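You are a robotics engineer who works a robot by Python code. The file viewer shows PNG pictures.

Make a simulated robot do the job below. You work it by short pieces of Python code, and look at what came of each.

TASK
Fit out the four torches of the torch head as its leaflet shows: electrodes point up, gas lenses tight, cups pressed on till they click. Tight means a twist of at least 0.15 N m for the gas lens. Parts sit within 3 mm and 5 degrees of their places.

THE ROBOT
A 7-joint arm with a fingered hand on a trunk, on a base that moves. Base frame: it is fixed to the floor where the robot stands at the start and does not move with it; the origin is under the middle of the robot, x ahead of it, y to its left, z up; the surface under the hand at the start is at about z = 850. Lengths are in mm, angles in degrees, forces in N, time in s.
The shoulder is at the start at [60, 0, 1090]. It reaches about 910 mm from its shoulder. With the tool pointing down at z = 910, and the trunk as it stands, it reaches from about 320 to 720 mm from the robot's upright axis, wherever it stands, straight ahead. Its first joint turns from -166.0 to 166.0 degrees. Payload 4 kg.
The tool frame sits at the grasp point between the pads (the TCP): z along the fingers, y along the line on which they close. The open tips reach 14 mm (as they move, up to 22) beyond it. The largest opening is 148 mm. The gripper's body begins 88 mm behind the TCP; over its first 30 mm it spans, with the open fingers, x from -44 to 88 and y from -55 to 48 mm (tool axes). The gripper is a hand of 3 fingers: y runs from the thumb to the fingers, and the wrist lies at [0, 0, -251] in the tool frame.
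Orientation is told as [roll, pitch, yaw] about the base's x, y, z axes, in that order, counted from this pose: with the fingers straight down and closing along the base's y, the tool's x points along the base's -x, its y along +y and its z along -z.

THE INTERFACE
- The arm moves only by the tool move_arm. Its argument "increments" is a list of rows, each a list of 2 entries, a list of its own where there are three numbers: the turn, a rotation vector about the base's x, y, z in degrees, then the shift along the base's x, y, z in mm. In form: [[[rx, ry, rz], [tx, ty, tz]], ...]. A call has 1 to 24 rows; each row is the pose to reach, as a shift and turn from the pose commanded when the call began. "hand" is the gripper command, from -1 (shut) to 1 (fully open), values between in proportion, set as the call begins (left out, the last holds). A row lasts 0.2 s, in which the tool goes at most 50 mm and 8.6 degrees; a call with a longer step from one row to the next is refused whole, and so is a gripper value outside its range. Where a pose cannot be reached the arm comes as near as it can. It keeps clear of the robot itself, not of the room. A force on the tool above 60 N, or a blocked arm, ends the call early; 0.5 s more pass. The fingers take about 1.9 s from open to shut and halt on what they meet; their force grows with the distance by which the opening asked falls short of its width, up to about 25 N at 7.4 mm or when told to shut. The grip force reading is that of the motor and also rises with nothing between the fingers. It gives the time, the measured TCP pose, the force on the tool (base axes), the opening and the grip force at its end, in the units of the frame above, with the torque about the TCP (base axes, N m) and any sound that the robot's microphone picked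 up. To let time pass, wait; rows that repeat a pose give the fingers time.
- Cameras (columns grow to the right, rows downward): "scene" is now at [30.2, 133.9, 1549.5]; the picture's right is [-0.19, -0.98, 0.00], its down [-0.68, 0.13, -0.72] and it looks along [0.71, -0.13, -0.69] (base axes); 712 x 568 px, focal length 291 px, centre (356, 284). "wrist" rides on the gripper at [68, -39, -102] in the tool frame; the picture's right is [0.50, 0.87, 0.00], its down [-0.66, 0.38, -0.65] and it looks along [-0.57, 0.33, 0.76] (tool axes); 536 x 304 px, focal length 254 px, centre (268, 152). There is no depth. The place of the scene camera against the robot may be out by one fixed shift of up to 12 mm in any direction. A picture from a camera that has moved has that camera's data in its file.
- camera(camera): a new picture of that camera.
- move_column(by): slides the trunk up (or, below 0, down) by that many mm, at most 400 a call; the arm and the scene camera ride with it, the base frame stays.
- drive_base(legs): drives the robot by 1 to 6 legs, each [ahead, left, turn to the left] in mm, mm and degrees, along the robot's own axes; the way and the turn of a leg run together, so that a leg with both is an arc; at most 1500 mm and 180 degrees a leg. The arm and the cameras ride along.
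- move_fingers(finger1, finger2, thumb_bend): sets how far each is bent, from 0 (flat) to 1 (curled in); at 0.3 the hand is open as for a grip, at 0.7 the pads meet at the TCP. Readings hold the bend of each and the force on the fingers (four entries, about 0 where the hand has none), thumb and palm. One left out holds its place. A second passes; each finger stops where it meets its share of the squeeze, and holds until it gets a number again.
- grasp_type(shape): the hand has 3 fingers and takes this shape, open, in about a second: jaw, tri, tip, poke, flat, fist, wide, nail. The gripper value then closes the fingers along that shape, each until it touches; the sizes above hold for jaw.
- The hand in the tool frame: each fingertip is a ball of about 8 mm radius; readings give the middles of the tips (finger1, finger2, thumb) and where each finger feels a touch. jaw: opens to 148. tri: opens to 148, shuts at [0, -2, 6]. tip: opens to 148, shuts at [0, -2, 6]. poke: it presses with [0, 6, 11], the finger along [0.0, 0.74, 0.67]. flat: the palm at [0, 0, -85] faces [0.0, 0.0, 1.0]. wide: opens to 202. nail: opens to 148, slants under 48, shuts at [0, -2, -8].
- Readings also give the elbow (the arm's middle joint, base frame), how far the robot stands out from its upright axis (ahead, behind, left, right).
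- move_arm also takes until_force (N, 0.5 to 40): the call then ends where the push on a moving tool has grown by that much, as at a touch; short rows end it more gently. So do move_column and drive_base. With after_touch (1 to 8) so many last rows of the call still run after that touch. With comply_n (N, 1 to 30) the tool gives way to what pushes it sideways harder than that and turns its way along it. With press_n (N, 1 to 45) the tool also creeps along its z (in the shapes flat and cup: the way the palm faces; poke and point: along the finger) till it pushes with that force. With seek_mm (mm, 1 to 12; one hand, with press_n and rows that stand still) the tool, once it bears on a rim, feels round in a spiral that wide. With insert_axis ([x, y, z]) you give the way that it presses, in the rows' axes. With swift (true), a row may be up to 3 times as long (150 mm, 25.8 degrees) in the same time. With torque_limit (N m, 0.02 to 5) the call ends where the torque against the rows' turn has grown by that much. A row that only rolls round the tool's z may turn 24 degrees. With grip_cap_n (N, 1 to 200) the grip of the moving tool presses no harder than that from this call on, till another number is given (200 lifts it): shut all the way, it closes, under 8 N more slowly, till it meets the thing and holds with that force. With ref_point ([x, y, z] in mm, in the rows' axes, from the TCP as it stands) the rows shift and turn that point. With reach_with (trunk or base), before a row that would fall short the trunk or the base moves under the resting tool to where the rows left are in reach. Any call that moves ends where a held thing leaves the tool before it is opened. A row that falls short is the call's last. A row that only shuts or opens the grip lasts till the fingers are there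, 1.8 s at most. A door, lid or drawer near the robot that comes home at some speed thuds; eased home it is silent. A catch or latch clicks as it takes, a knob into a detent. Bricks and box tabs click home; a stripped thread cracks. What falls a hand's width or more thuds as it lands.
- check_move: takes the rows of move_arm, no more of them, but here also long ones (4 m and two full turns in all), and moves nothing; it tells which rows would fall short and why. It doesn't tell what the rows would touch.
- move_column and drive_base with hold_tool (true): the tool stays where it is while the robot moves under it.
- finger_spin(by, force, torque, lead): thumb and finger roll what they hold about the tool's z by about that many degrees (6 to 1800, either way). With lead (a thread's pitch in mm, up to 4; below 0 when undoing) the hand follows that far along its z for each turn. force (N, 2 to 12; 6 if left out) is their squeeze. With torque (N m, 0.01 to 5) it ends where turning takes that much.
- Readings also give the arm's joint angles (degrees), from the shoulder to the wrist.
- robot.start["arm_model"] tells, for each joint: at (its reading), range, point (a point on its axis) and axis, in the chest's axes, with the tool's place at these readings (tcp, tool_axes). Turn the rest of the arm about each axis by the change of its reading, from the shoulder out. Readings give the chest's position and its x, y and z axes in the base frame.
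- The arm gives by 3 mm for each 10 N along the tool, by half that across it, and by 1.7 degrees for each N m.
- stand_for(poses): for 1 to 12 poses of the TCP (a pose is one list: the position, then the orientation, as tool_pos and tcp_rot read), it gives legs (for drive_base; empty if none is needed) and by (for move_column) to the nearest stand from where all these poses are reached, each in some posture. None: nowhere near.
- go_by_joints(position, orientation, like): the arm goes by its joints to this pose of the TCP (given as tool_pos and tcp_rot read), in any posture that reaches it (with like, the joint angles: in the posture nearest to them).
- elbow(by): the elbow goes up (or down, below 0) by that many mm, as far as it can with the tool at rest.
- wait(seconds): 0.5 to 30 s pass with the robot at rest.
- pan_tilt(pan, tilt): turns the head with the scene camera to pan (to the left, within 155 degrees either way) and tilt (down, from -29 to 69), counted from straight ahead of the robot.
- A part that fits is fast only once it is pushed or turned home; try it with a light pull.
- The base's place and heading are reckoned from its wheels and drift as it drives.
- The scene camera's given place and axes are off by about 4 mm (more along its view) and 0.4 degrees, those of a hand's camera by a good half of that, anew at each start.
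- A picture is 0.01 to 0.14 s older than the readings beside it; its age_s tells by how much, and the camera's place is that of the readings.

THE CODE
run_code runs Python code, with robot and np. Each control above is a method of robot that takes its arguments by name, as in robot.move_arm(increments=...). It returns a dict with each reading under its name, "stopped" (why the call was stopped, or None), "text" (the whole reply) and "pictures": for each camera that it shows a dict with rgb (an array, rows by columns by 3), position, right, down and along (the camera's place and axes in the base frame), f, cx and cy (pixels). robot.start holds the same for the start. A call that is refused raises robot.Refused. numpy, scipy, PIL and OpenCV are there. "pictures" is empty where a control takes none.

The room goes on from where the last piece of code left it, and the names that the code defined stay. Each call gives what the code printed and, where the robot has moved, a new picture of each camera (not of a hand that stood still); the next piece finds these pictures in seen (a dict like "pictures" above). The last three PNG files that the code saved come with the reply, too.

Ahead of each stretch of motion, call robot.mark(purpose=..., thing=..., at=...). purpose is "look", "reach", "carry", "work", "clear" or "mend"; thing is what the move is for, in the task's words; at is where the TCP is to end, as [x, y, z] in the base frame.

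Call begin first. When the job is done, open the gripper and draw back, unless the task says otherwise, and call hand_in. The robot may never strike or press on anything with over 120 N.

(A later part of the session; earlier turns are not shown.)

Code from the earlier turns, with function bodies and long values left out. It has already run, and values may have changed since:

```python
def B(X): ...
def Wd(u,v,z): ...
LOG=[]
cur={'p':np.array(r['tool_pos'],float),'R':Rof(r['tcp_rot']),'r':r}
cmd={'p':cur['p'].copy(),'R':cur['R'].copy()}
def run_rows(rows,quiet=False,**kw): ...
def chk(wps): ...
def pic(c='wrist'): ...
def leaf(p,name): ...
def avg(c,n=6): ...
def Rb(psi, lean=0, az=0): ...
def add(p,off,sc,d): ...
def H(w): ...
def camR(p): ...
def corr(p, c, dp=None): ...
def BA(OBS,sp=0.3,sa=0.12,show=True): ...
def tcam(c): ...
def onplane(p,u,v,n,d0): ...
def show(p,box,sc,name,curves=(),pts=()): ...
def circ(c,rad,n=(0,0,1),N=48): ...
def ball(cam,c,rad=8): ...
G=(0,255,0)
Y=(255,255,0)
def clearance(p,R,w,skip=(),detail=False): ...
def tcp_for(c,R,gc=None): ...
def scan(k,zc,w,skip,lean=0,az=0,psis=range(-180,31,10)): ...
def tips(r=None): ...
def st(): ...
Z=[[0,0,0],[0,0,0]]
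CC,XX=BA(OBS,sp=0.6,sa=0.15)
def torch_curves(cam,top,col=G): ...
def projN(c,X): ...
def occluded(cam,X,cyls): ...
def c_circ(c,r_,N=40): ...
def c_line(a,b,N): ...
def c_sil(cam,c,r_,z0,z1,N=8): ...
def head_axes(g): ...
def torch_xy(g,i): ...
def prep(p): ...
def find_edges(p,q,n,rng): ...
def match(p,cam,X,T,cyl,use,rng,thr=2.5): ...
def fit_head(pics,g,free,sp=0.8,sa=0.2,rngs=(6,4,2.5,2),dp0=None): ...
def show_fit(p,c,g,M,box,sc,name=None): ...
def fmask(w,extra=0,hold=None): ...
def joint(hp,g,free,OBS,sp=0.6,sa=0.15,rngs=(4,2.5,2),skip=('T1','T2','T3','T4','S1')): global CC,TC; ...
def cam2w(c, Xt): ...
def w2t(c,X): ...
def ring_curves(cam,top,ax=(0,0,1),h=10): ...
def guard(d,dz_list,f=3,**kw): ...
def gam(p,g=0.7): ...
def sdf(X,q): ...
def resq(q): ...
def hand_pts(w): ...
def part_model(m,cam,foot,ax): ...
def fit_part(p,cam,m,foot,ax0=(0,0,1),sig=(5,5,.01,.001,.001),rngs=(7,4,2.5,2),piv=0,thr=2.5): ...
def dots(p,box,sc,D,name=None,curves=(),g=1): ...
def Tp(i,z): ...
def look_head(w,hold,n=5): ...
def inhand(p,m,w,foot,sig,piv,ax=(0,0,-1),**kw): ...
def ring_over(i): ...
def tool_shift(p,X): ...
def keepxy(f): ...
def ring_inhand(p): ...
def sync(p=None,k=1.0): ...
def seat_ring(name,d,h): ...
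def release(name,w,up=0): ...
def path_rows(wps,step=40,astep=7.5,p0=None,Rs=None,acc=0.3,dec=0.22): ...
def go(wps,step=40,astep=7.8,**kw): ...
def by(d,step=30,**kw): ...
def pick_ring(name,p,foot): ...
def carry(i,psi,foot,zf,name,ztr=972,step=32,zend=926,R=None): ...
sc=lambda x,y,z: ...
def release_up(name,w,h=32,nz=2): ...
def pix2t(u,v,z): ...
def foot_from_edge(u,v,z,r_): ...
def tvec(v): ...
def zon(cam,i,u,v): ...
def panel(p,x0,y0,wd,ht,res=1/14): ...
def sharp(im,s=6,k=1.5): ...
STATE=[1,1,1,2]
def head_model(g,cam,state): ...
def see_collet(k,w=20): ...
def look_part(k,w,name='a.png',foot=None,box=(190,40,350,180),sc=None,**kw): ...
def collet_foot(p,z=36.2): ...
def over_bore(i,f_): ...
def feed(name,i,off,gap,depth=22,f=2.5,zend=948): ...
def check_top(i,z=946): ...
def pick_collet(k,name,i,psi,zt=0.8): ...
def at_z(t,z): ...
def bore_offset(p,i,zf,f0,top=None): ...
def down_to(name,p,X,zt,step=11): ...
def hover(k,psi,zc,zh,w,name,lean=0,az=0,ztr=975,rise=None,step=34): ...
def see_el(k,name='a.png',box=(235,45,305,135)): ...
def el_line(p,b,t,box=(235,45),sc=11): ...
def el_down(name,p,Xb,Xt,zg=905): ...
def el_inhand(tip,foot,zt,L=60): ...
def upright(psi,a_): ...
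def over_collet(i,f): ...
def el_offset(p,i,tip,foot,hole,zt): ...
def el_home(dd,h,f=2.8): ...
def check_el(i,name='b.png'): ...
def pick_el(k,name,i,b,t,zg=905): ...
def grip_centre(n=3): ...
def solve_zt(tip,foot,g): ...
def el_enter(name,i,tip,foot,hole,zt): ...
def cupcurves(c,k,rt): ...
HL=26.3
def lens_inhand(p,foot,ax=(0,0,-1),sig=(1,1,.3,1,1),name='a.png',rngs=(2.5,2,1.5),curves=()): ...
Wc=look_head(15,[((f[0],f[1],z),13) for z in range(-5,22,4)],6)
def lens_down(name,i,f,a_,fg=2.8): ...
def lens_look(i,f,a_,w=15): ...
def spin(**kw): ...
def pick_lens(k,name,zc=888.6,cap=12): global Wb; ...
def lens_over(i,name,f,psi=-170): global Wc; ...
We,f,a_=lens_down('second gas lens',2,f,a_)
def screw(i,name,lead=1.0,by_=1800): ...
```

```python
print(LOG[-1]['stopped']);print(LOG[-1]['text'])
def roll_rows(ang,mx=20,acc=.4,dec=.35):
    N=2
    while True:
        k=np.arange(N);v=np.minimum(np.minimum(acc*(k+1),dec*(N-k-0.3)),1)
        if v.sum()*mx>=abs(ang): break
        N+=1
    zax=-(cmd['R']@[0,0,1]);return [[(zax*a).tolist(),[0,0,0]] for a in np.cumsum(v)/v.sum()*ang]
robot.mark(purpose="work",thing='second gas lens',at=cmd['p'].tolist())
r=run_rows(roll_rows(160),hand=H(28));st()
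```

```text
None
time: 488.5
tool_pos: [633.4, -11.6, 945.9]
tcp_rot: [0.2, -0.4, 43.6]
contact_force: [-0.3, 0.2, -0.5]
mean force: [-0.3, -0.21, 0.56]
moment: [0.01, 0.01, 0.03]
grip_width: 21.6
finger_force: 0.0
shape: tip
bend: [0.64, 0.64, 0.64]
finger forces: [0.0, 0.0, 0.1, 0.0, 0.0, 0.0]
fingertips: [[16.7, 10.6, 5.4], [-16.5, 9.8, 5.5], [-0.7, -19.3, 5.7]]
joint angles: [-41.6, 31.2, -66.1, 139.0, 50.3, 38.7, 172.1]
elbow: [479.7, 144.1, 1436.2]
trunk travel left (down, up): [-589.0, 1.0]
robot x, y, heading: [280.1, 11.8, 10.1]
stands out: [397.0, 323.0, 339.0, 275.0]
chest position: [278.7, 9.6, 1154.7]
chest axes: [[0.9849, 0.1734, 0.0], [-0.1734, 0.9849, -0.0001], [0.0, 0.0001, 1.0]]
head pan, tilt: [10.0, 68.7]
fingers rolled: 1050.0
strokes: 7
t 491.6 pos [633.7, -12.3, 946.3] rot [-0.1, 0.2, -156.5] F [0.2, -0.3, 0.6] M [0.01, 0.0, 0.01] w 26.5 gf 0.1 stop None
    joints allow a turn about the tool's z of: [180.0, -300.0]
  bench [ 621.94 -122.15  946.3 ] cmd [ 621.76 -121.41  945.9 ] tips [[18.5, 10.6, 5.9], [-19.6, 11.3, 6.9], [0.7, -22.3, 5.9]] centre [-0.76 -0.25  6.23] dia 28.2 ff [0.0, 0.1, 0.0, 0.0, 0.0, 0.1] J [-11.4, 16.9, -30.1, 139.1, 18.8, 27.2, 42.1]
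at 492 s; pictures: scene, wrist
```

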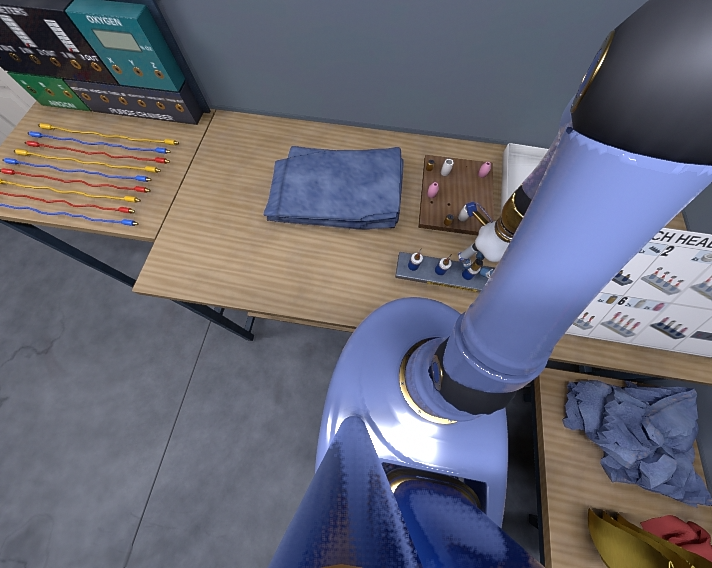

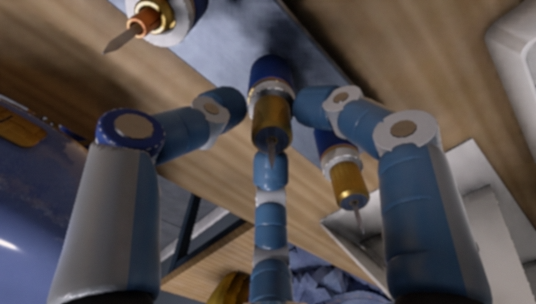

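```python
p=screw(2,'second gas lens',by_=900)
```

```text
time: 545.6
tool_pos: [633.4, -11.5, 940.7]
tcp_rot: [-0.4, -0.5, 51.0]
contact_force: [-0.4, -1.1, 0.4]
mean force: [-0.33, -1.01, 0.11]
moment: [0.01, 0.03, 0.01]
grip_width: 24.7
finger_force: 0.0
shape: tip
bend: [0.66, 0.64, 0.63]
finger forces: [0.3, 0.0, 0.1, 0.0, 0.2, 0.1]
fingertips: [[15.1, 7.0, 5.1], [-17.1, 7.9, 4.9], [0.0, -17.4, 3.7]]
touch: [[8.0, 5.0, 5.0], -, -]
joint angles: [-39.0, 29.9, -62.7, 139.6, 49.7, 35.8, 165.3]
fingers rolled: 511.0
strokes: 7
stopped: the twist at the wrist rose to the torque asked for
  bench [ 621.78 -121.31  940.7 ] cmd [ 621.78 -121.31  940.7 ] tips [[15.1, 7.0, 5.1], [-17.1, 7.9, 4.9], [0.0, -17.4, 3.7]] centre [-1.2   0.22  4.57] dia 19.3 ff [0.3, 0.0, 0.1, 0.0, 0.2, 0.1] J [-39.0, 29.9, -62.7, 139.6, 49.7, 35.8, 165.3]
head fit dp [-1.17 -0.09  0.04 -0.08  0.05  0.01] n 151 tool [ 621.4  -122.37  941.6 ]
ring top in tool [-0.69 -0.18 17.31] psi [-0.78  0.63 -0.01]
at 546 s; pictures: scene, wrist, a.png
```

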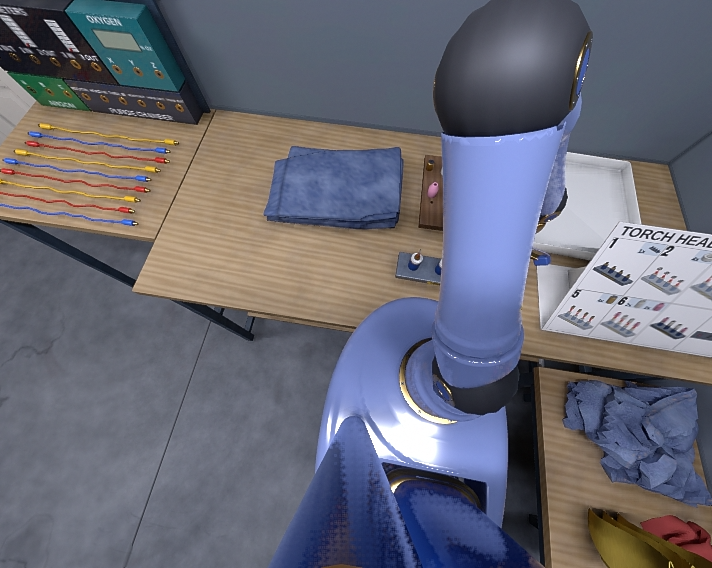

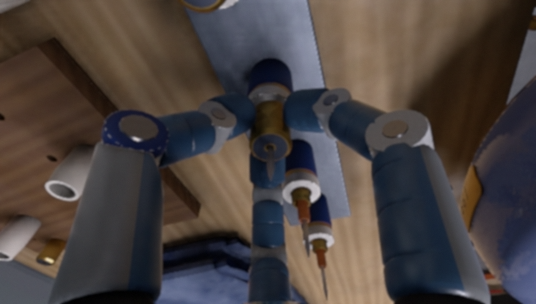

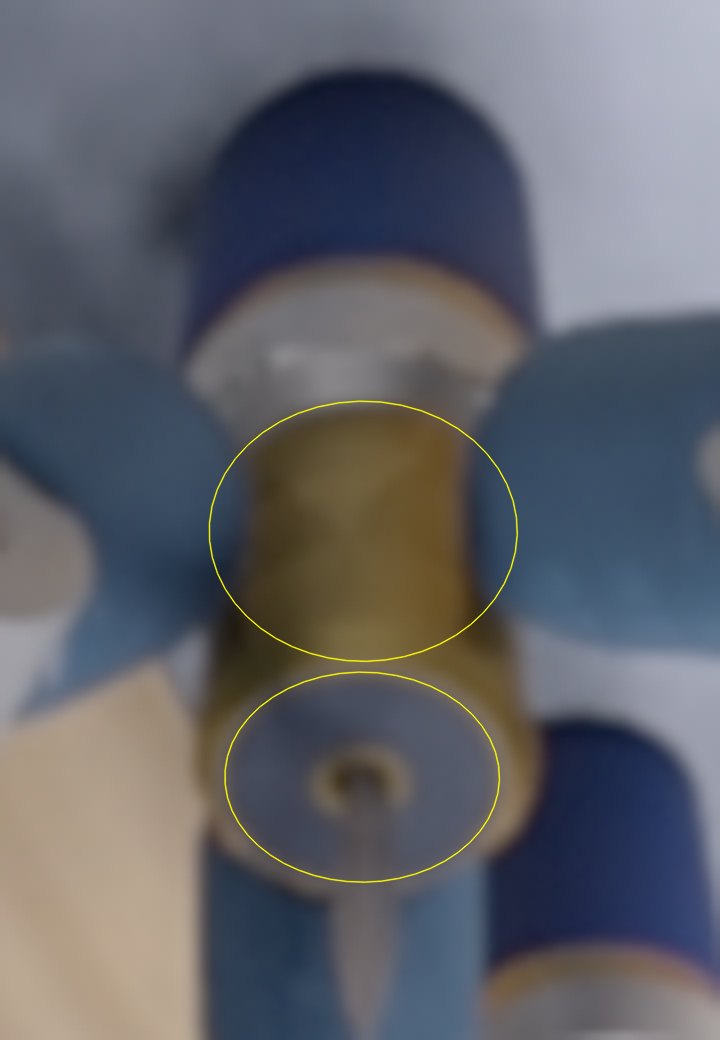

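```python
def psi_of(R=None,ref=-220):
    R=cmd['R'] if R is None else R;y=R@[0,1,0];a=np.degrees(np.arctan2(y[1],y[0]))-100;return (a-ref+180)%360-180+ref
def release_turn(name,w,h,turn,nz=2):
    robot.mark(purpose="clear",thing=name,at=(cmd['p']+[0,0,h]).tolist())
    ps=psi_of();rows=[Z]*nz+path_rows([(cmd['p']+[0,0,h*.25],Rb(ps+turn*.2)),(cmd['p']+[0,0,h],Rb(ps+turn))],24,8.2,acc=0.4,dec=0.6)
    return run_rows(rows,hand=H(w),quiet=True)
print(psi_of())
release_turn('second gas lens',31,54,62,nz=1);st()
hover('LA',-150,888.6,936,31,'third gas lens',rise=0,ztr=1000,step=32)
Wa,fa=look_part('LA',31,box=(215,45,325,155))
```

```text
-319.00349067090553
  bench [ 622.34 -122.73  994.7 ] cmd [ 621.78 -121.31  994.7 ] tips [[20.1, 11.7, 5.6], [-19.4, 11.1, 5.7], [-0.9, -23.6, 6.4]] centre [ 0.53 -0.56  5.9 ] dia 30.2 ff [0.0, 0.0, 0.0, 0.1, 0.1, 0.1] J [-44.3, 15.2, -66.0, 136.8, 22.6, 39.0, 128.3]
t 552.6 pos [775.4, 74.2, 936.0] rot [0.0, 0.1, -140.0] F [0.4, 0.3, -0.2] M [0.01, 0.03, 0.0] w 30.9 gf 0.1 stop None
    joints allow a turn about the tool's z of: [160.0, -280.0]
  bench [776.5  -61.57 936.  ] cmd [776.92 -60.84 936.  ] tips [[20.1, 11.7, 5.6], [-19.4, 11.1, 5.7], [-0.9, -23.6, 6.4]] centre [ 0.53 -0.56  5.9 ] dia 30.2 ff [0.0, 0.0, 0.0, 0.0, 0.0, 0.0] J [-16.2, 34.9, -24.3, 109.4, 21.5, 40.2, 39.1]
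LA foot [776.82 -61.02 871.3 ] top [776.82 -61.02 897.6 ] map [776.74 -60.94] top in tool [ 0.83 -0.17 39.09] tool by camera [776.22 -61.55 936.69]
at 553 s; pictures: scene, wrist, a.png
```

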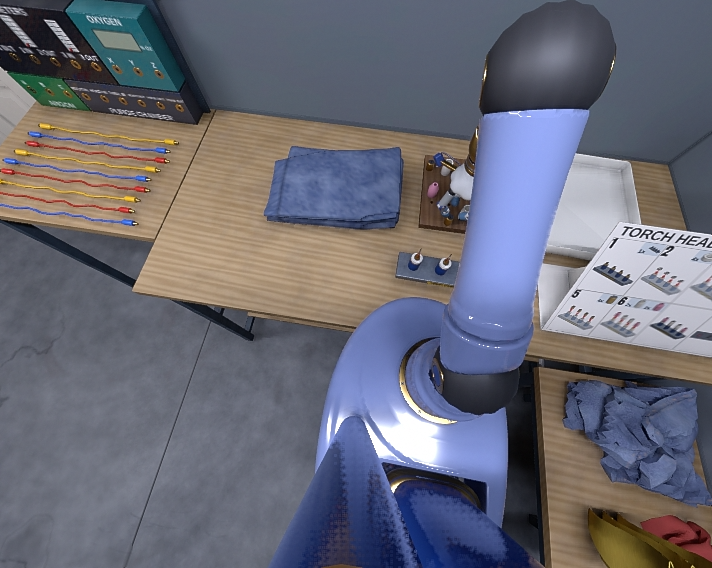

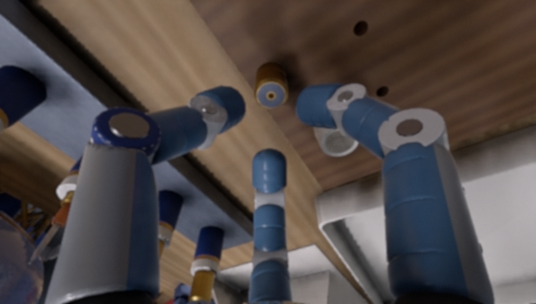

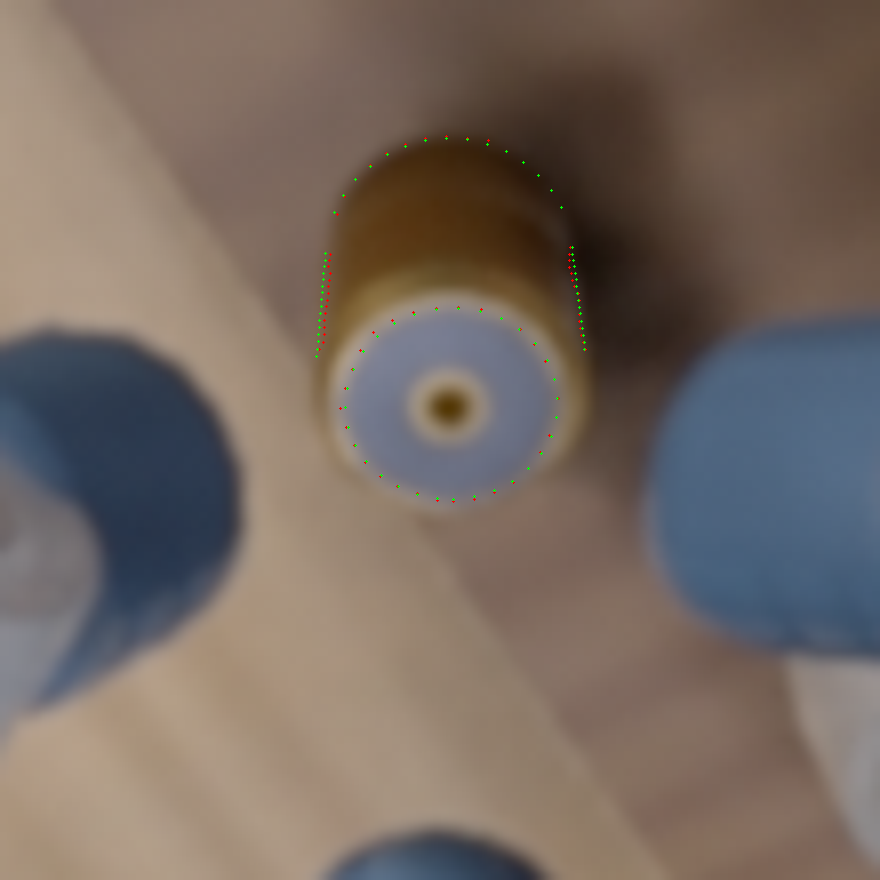

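```python
f,a_=pick_lens('LA','third gas lens',zc=885.3)
```

```text
t 554.3 pos [776.3, 75.2, 889.9] rot [0.0, 0.2, -140.0] F [-0.2, 0.0, 0.1] M [-0.01, -0.01, 0.01] w 30.9 gf 0.0 stop None
    joints allow a turn about the tool's z of: [170.0, -280.0]
  bench [777.56 -60.75 889.9 ] cmd [777.72 -60.18 890.57] tips [[20.1, 11.7, 5.6], [-19.4, 11.1, 5.7], [-0.9, -23.6, 6.4]] centre [ 0.53 -0.56  5.9 ] dia 30.2 ff [0.0, 0.0, 0.1, 0.0, 0.0, 0.0] J [-13.8, 40.5, -21.1, 109.5, 24.5, 34.4, 36.8]
t 555.9 pos [776.2, 75.2, 889.8] rot [0.0, 0.2, -140.0] F [-0.6, -0.5, -0.2] M [-0.01, -0.02, 0.02] w 16.6 gf 11.7 stop None
    mean force: [-0.11, 0.05, 0.18]
    touch: [[9.0, 4.9, 5.7], [-9.1, 4.2, 4.7], [0.5, -9.9, 6.7]]
    joints allow a turn about the tool's z of: [170.0, -280.0]
  bench [777.47 -60.73 889.8 ] cmd [777.72 -60.18 890.57] tips [[12.7, 8.7, 5.3], [-12.7, 7.5, 4.7], [1.0, -15.1, 6.0]] centre [ 0.38 -0.02  5.33] dia 14.2 ff [10.5, 10.0, 0.1, 0.0, 11.3, 0.0] J [-13.8, 40.5, -21.1, 109.5, 24.6, 34.4, 36.8]
foot z in tool by readings 18.970795040395956 touch centre [ 0.13 -0.27  5.7 ]
foot [-0.57  0.02 18.73] top [-0.55 -0.01 -7.57] grip [-0.56  0.01  5.3 ] tilt [ 0.05 -0.07]
at 556 s; pictures: scene, wrist, a.png
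```

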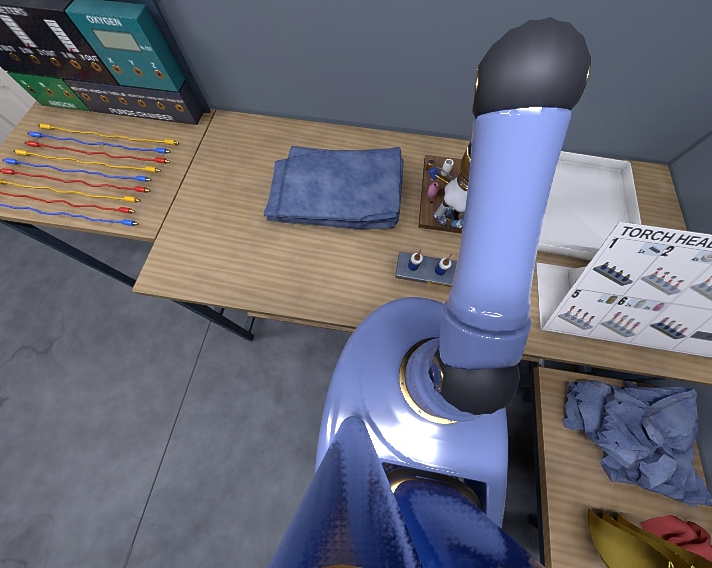

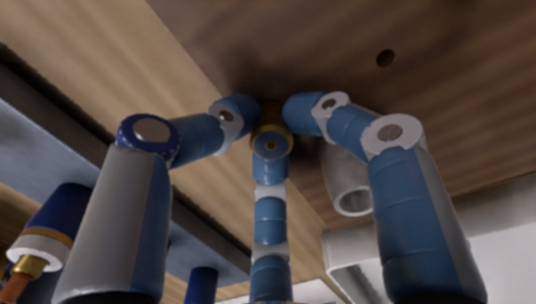

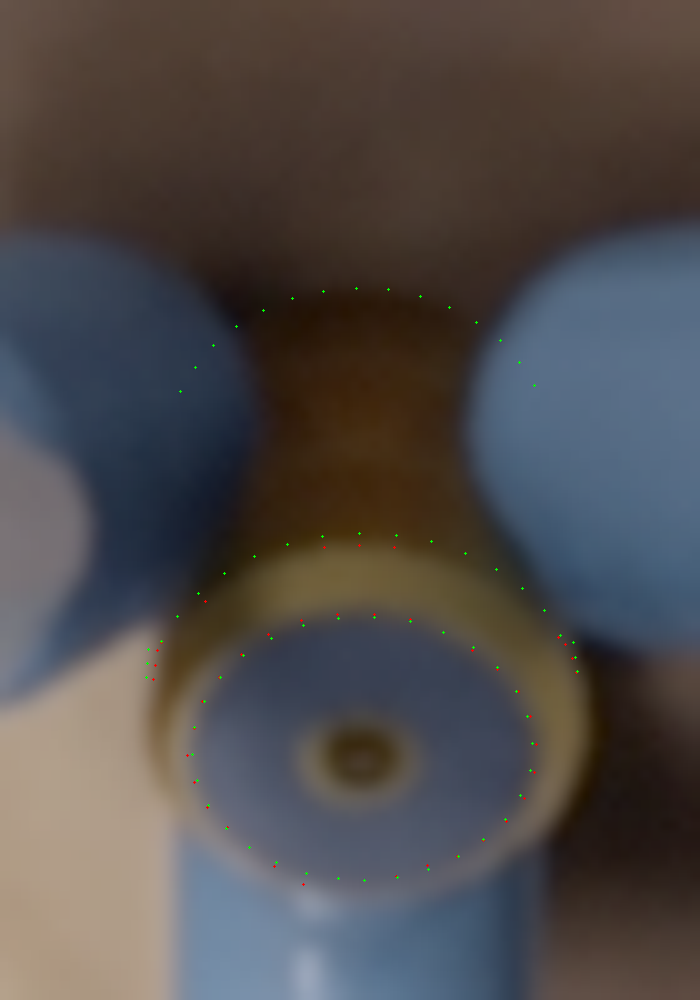

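```python
f,a_=lens_over(1,'third gas lens',f,-130)
```

```text
t 558.9 pos [622.5, 57.2, 997.0] rot [0.1, -0.2, -120.3] F [-0.4, -0.3, -0.2] M [0.0, 0.01, -0.01] w 16.6 gf 11.9 stop None
    touch: [[10.3, 3.9, 4.7], [-8.5, 3.9, 4.7], [-0.5, -9.8, 5.9]]
    joints allow a turn about the tool's z of: [200.0, -210.0]
  bench [622.98 -51.76 997.  ] cmd [623.34 -49.79 996.73] tips [[13.3, 8.0, 5.2], [-13.4, 6.8, 5.1], [1.0, -15.1, 6.0]] centre [0.28 0.11 5.43] dia 14.5 ff [10.5, 9.6, 0.0, 0.1, 12.4, 0.1] J [-23.9, 5.8, -27.2, 138.6, 4.1, 36.5, 33.7]
head fit dp [-0.65  0.08 -1.08 -0.03  0.01  0.01] n 114 tool [623.55 -50.35 997.16]
foot [-0.88  0.29 18.62] top [-0.62  0.14 -7.68] grip [-0.74  0.22  5.3 ] tilt [ 0.57 -0.33]
tip in tool [-0.11 -0.58 25.16] by readings [-0.38 -1.18 26.24]
at 559 s; pictures: scene, wrist, a.png, b.png
```

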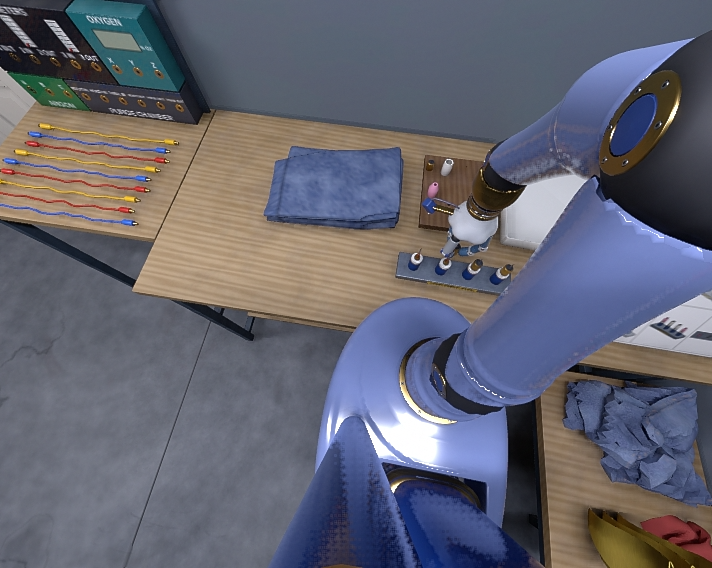

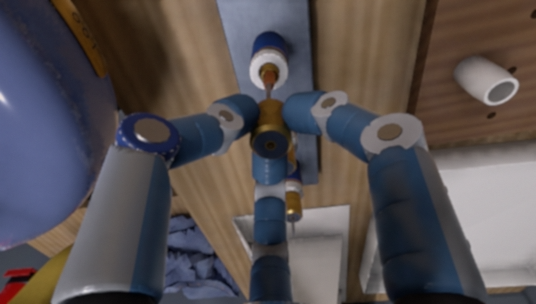

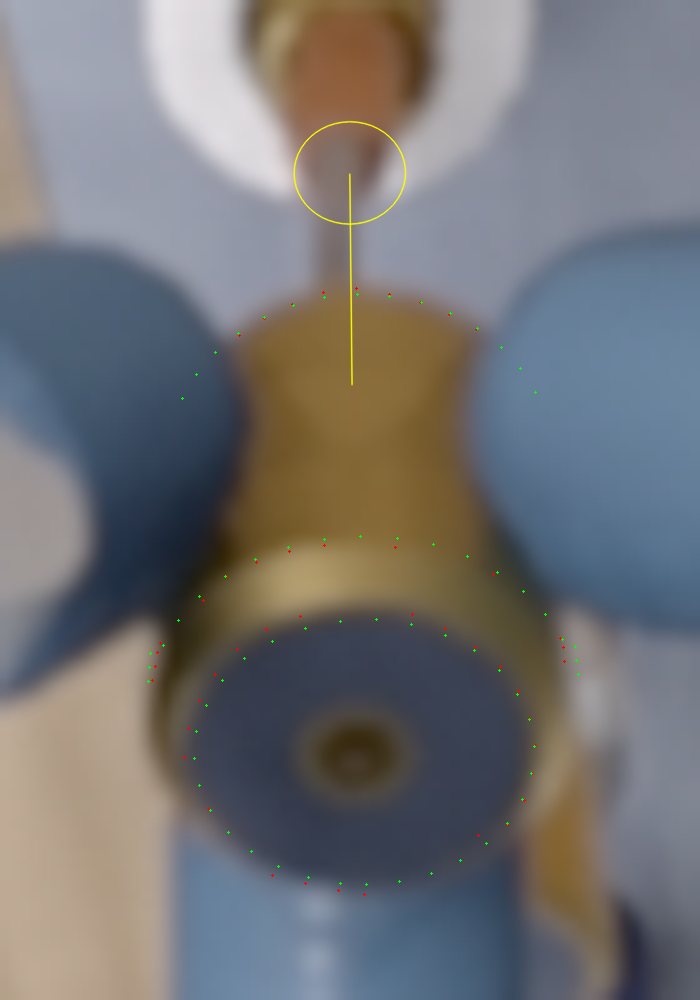

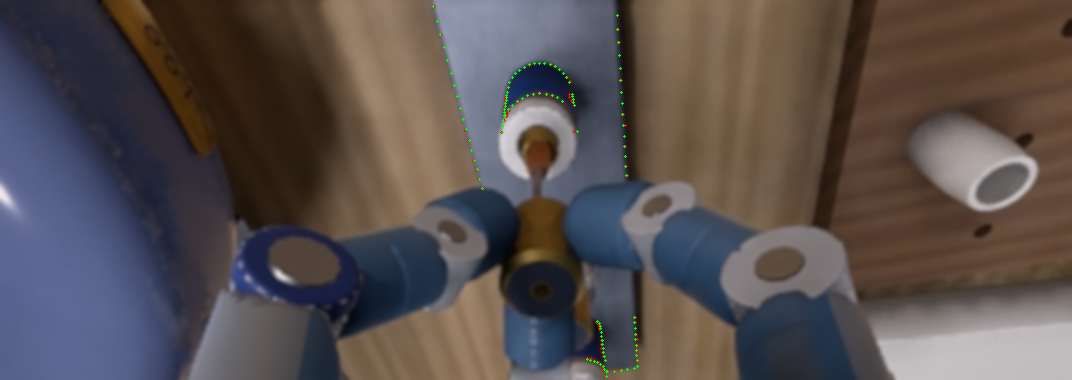

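```python
def lens_down(name,i,f,a_,fg=2.8,bias=(0,0)):
    c=Wc['cam'];top=f+a_*HL;mid=0.4*f+0.6*top
    d=Tp(i,960)-cam2w(c,mid)+Wd(*bias,0);d[2]=0;zf=cam2w(c,f)[2];print('shift',B(d),'foot z',zf)
    robot.mark(purpose="carry",thing=name,at=(cmd['p']+d-[0,0,zf-926]).tolist())
    zs=[974,969,964,959,955,952.5,950,947.5,945,942,938.5,935,932.5,930.5,929,927.8,926.6,925.4,924.2,923]
    r=guard(d,[zf-z for z in zs],fg);st()
    return lens_look(i,f,a_)
We,f,a_=lens_down('third gas lens',1,f,a_,bias=(-0.8,0))
```

```text
shift [-1.04  0.81  0.  ] foot z 978.5502827872518
t 563.1 pos [621.9, 58.9, 944.5] rot [0.1, -0.2, -120.3] F [0.3, -0.1, -1.1] M [0.01, 0.0, 0.02] w 15.7 gf 12.3 stop stopped in row 19: the force on the tool changed by as much as was asked; the commanded pose now lies on the row's line, as far along as the tool got
    touch: [[10.5, 3.8, 5.5], [-8.3, 4.7, 5.2], [-0.3, -9.9, 5.8]]
    joints allow a turn about the tool's z of: [200.0, -270.0]
    stopped in row 19: the force on the tool changed by as much as was asked; the commanded pose now lies on the row's line, as far along as the tool got
  bench [622.68 -49.99 944.5 ] cmd [622.31 -48.98 944.5 ] tips [[14.2, 6.9, 6.6], [-12.9, 6.9, 5.2], [1.0, -15.1, 6.0]] centre [0.65 0.07 5.93] dia 14.3 ff [11.0, 8.9, 0.0, 0.1, 12.5, 0.0] J [-19.5, 15.1, -23.4, 140.9, 13.2, 25.9, 25.1]
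head fit dp [ 0.99 -0.92 -0.   -0.14  0.03 -0.01] n 134 tool [623.15 -50.98 945.1 ]
foot [-0.22 -0.09 18.54] top [-0.19 -0.04 -7.76] grip [-0.21 -0.06  5.3 ] tilt [0.07 0.11]
foot at [622.87 -51.2  926.56] top at [623.03 -51.06 952.86] axis [623.   -50.24   0.  ]
at 563 s; pictures: scene, wrist, a.png
```

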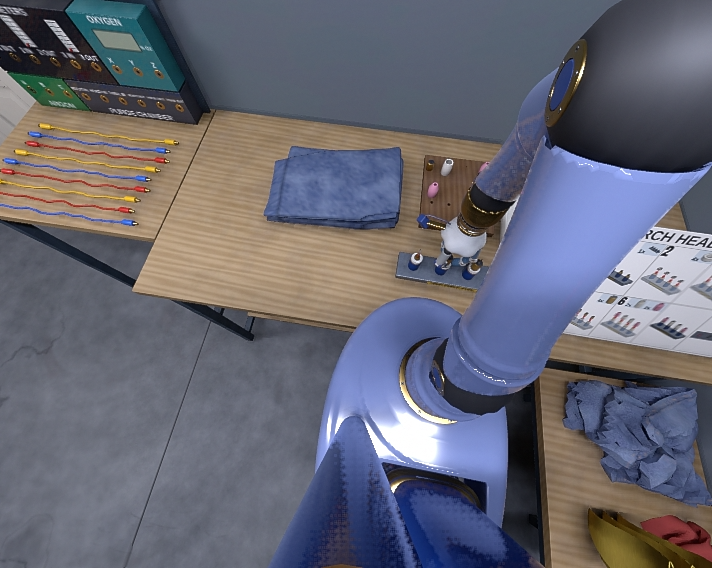

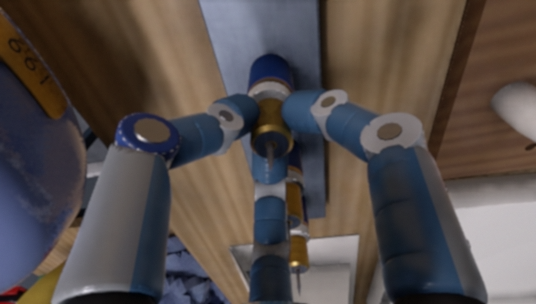

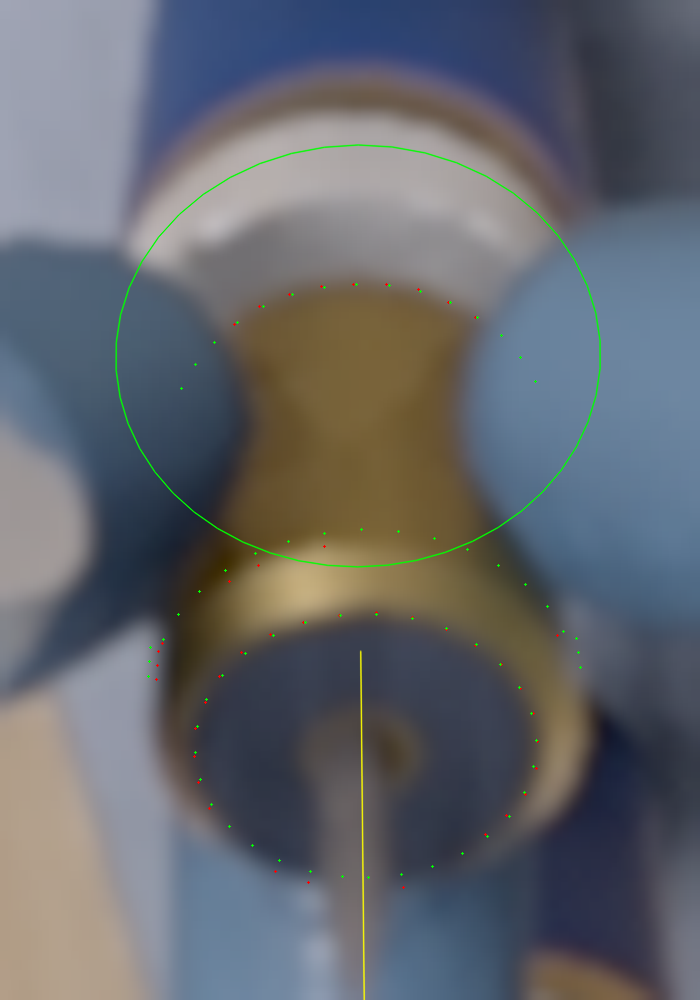

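```python
def turn(ang,mx=16,tl=0.2):
    c0=cmd['p'].copy()
    r=run_rows(roll_rows(-ang,mx),torque_limit=tl,quiet=True);cmd['p']=c0
    print('turn psi %.1f'%psi_of(cur['R']),'pos',B(cur['p']),'F',r['contact_force'],'M',r['moment'],'w',r['grip_width'],'t',r['time'],'stop',r['stopped']);return r
robot.mark(purpose="work",thing='third gas lens',at=cmd['p'].tolist())
r=turn(188);st()
def lens_top(i,w):
    p=look_head(w,[((0,0,z),13) for z in range(-8,22,4)],6)
    show(gam(p,.6),(225,50,315,180),8,'a.png',[(p['cam'],circ(Tp(i,950.8),8.2),Y),(p['cam'],circ(Tp(i,955),8.2),G)]);return p
p=lens_top(1,15)
```

```text
turn psi -318.5 pos [623.6  -49.95 944.1 ] F [2.5, 2.3, -0.2] M [-0.02, -0.01, 0.0] w 15.5 t 566.4 stop None
  bench [623.6  -49.95 944.1 ] cmd [622.31 -48.98 944.5 ] tips [[14.2, 6.9, 6.6], [-13.8, 5.8, 6.1], [1.0, -15.1, 6.0]] centre [0.44 0.19 6.23] dia 14.6 ff [10.4, 8.1, 0.0, 0.0, 12.3, 0.0] J [-62.3, 38.8, -75.0, 141.1, 59.5, 45.0, 169.6]
head fit dp [-1.86 -0.62  1.22 -0.16  0.09  0.07] n 93 tool [623.07 -49.55 945.8 ]
at 566 s; pictures: scene, wrist, a.png
```

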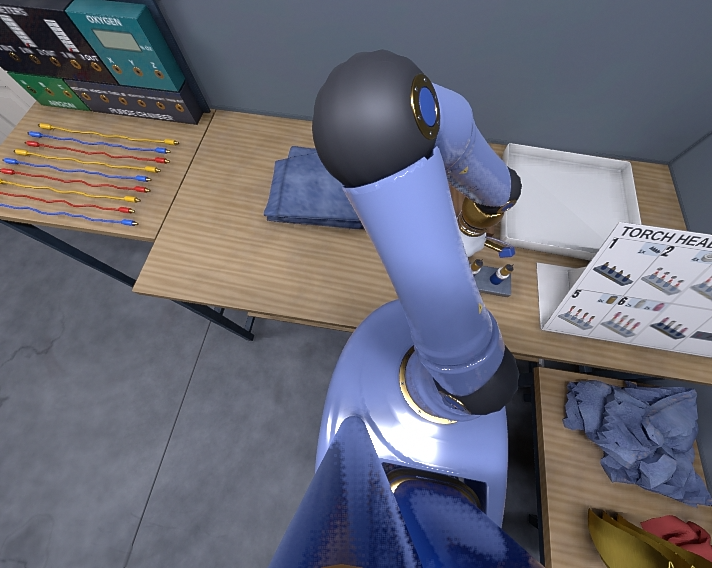

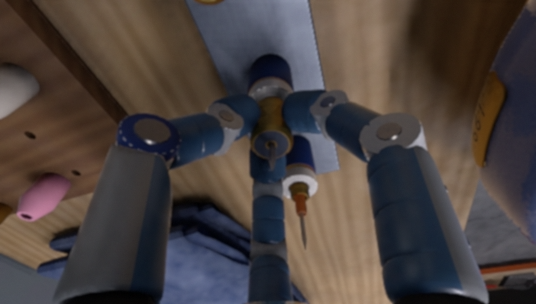

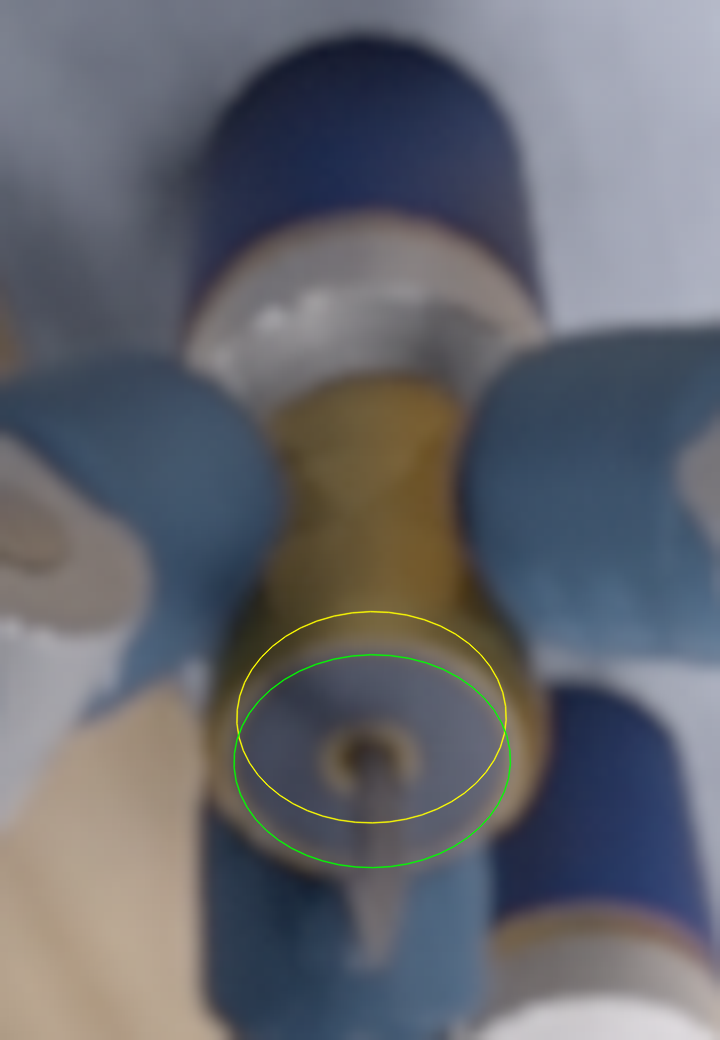

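```python
def back(to=-100,w=26):
    ang=to-psi_of();r=run_rows([Z]+roll_rows(ang,22,acc=.35,dec=.4),hand=H(w),quiet=True);assert r['stopped'] is None,r['stopped'];return r
def regrip(cap=10):
    r=run_rows([Z],hand=-1,grip_cap_n=cap,quiet=True);print('  grip w',r['grip_width'],'gf',r['finger_force'],'F',r['contact_force'],'t',r['time']);return r
tot=188
for k in range(6):
    back();r=regrip();assert r['finger_force']>3
    p0_=psi_of();r=turn(188);tot+=p0_-psi_of()
    if r['stopped'] or np.linalg.norm(r['contact_force'])>10: break
print('total',tot);st();p=lens_top(1,15)
```

```text
grip w 15.3 gf 7.0 F [-0.4, -1.6, 0.1] t 571.4
turn psi -288.1 pos [622.57 -49.46 944.4 ] F [2.3, 1.4, 0.6] M [-0.01, 0.0, 0.04] w 14.5 t 574.6 stop None
  grip w 15.2 gf 6.8 F [-0.1, -0.5, 0.5] t 579.1
turn psi -288.5 pos [623.   -49.33 944.  ] F [4.0, 0.8, -0.1] M [0.01, -0.01, 0.03] w 15.4 t 582.5 stop None
  grip w 16.8 gf 10.1 F [0.2, -0.2, -1.4] t 587.0
turn psi -288.1 pos [623.9 -50.  945.5] F [0.3, -0.1, 0.3] M [0.02, 0.0, 0.0] w 16.6 t 590.3 stop None
  grip w 14.9 gf 10.4 F [0.3, 0.2, -0.3] t 594.9
turn psi -287.9 pos [621.76 -50.03 945.  ] F [-0.9, 0.6, 0.6] M [-0.01, -0.01, 0.0] w 14.8 t 598.2 stop None
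  grip w 16.4 gf 10.3 F [1.7, 0.1, 0.3] t 603.3
turn psi -288.3 pos [622.15 -50.71 944.6 ] F [0.5, -0.6, -0.1] M [-0.01, 0.03, -0.01] w 16.6 t 606.5 stop None
  grip w 14.4 gf 7.4 F [0.3, 0.3, -0.4] t 611.0
turn psi -288.2 pos [621.81 -51.46 944.  ] F [2.3, -0.1, 0.4] M [0.0, 0.02, 0.0] w 16.0 t 614.3 stop None
total 1316.0
  bench [621.81 -51.46 944.  ] cmd [622.31 -48.98 944.5 ] tips [[12.6, 6.7, 5.7], [-14.2, 7.1, 6.2], [-0.1, -16.0, 6.0]] centre [-0.91 -0.64  5.97] dia 14.8 ff [8.3, 9.6, 0.0, 0.0, 8.7, 0.1] J [-60.4, 34.3, -71.8, 141.4, 55.3, 40.9, 143.0]
head fit dp [-1.01 -1.    0.27 -0.07  0.05  0.04] n 93 tool [621.9  -50.37 946.58]
at 614 s; pictures: scene, wrist, a.png
```

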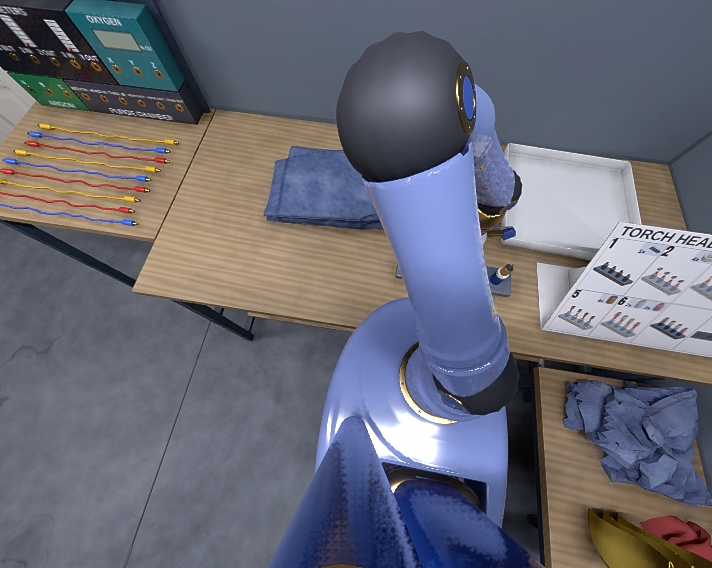

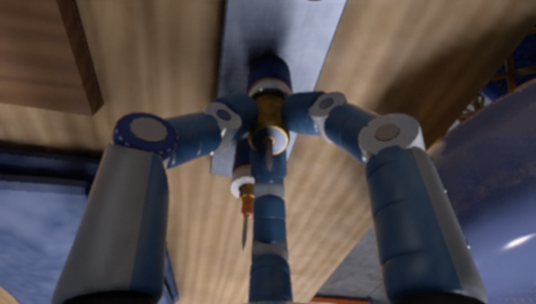

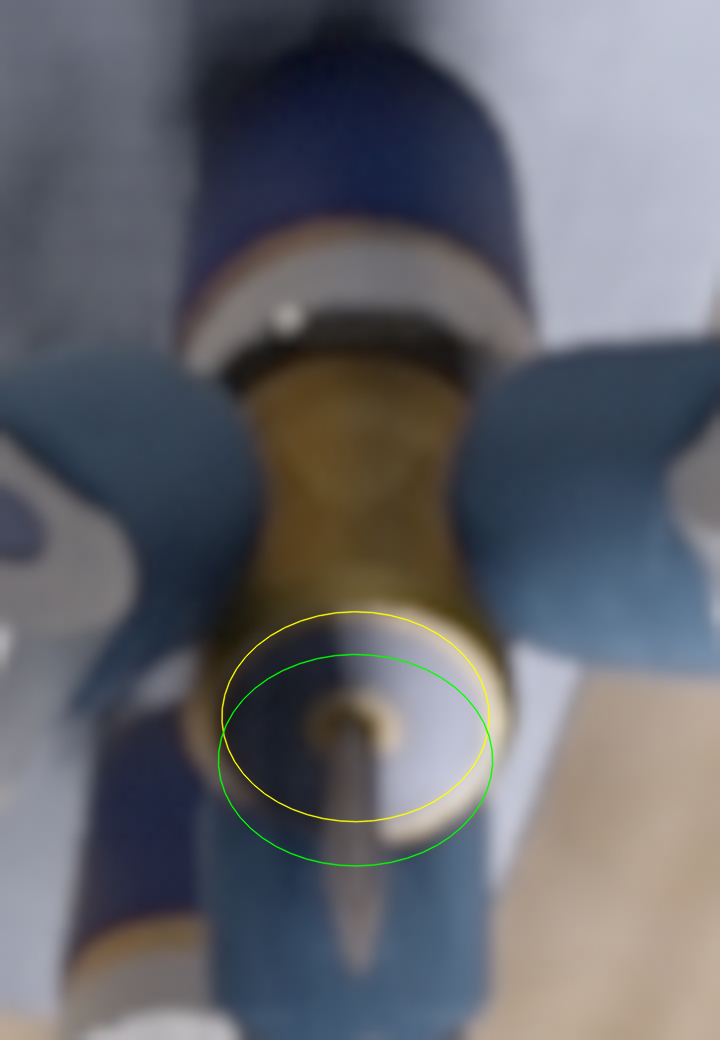

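```python
back();r=regrip(20)
p0_=psi_of();r=turn(178,mx=8,tl=0.09);tot+=p0_-psi_of();print('total',tot);st()
```

```text
grip w 17.6 gf 13.9 F [0.4, -0.3, 0.4] t 618.8
Traceback (most recent call last):
  File "code140", line 2, in <module>
    p0_=psi_of();r=turn(178,mx=8,tl=0.09);tot+=p0_-psi_of();print('total',tot);st()
                   ~~~~^^^^^^^^^^^^^^^^^^
  File "code138", line 3, in turn
    r=run_rows(roll_rows(-ang,mx),torque_limit=tl,quiet=True);cmd['p']=c0
  File "code10", line 34, in run_rows
    r=robot.move_arm(increments=rows,**kw);upd(r)
Refused: the rows must be a list of 1 to 24 entries
at 619 s; pictures: scene, wrist
```

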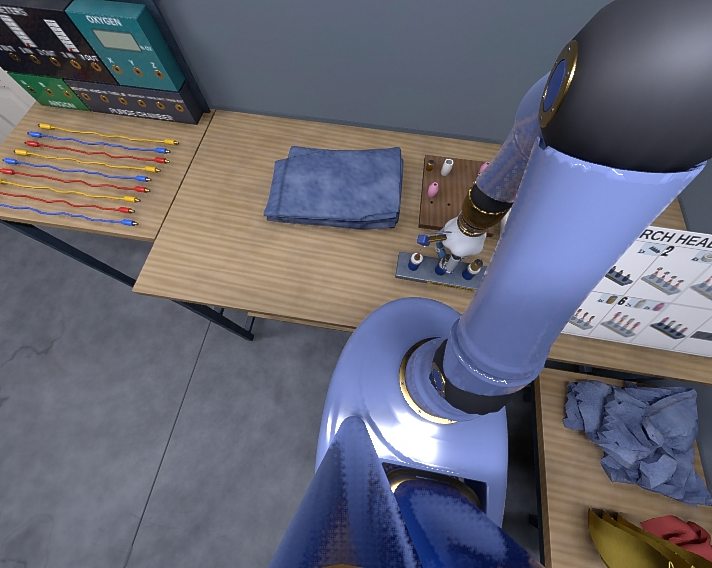

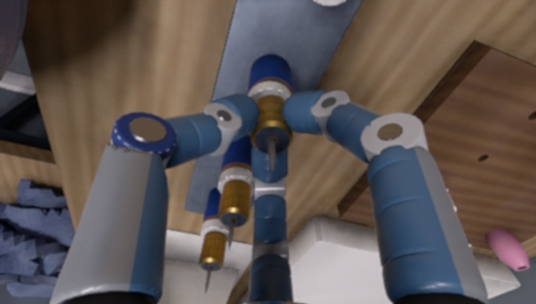

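```python
print(len(roll_rows(-186,9)))
p0_=psi_of();r=turn(186,mx=9,tl=0.09);tot+=p0_-psi_of();print('total',tot);st();print(r['finger_force'])
```

```text
23
turn psi -285.8 pos [622.85 -49.61 943.9 ] F [1.1, -0.9, -0.2] M [0.02, -0.03, 0.14] w 17.8 t 624.2 stop stopped in row 23: the torque grew by the amount asked; the commanded pose is now the measured one
total 1501.8
  bench [622.85 -49.61 943.9 ] cmd [622.31 -48.98 944.5 ] tips [[13.1, 5.3, 5.1], [-11.9, 9.3, 5.2], [-0.2, -14.8, 4.7]] centre [-0.58 -0.1   5.  ] dia 13.4 ff [19.1, 19.4, 0.0, 0.0, 15.4, 0.0] J [-59.4, 33.5, -70.2, 141.2, 54.5, 39.8, 141.5]
20.3
at 624 s; pictures: scene, wrist
```

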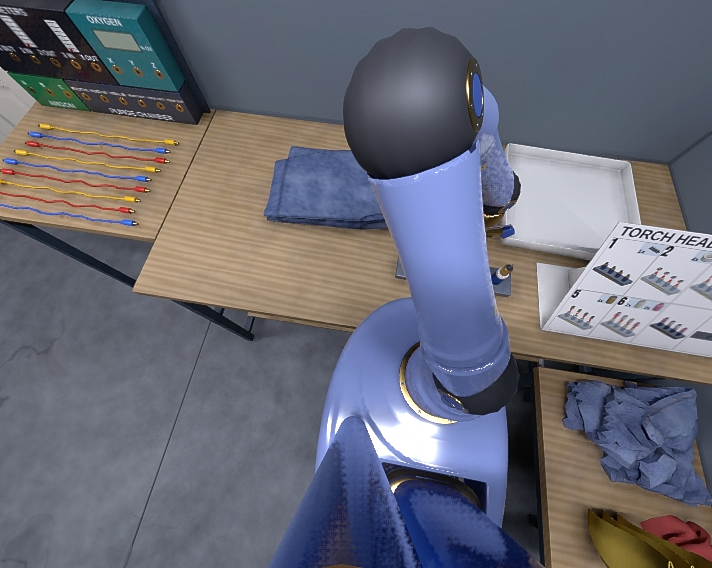

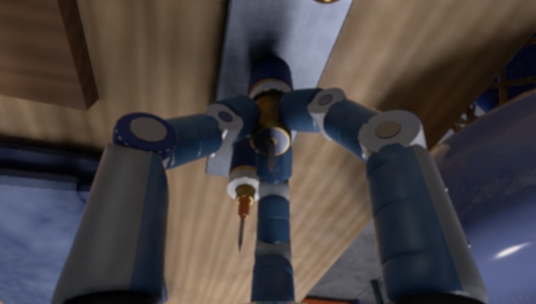

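```python
def finish(goal=0.23):
    m0=LOG[-1]['moment'][2];c0=cmd['p'].copy();p0_=psi_of()
    r=run_rows([[[0,0,-2.0*(k+1)],[0,0,0]] for k in range(15)],torque_limit=max(0.05,goal-m0),quiet=True);cmd['p']=c0
    print('turned',p0_-psi_of(),'M',r['moment'],'F',r['contact_force'],r['stopped']);return r
r=finish();p=lens_top(1,15)
```

```text
turned 12.400174533013853 M [0.0, -0.02, 0.1] F [0.3, 4.2, -0.7] stopped in row 7: the torque grew by the amount asked; the commanded pose is now the measured one
head fit dp [-0.36 -0.5  -0.39 -0.21  0.11  0.  ] n 91 tool [623.44 -48.6  944.93]
at 627 s; pictures: scene, wrist, a.png
```

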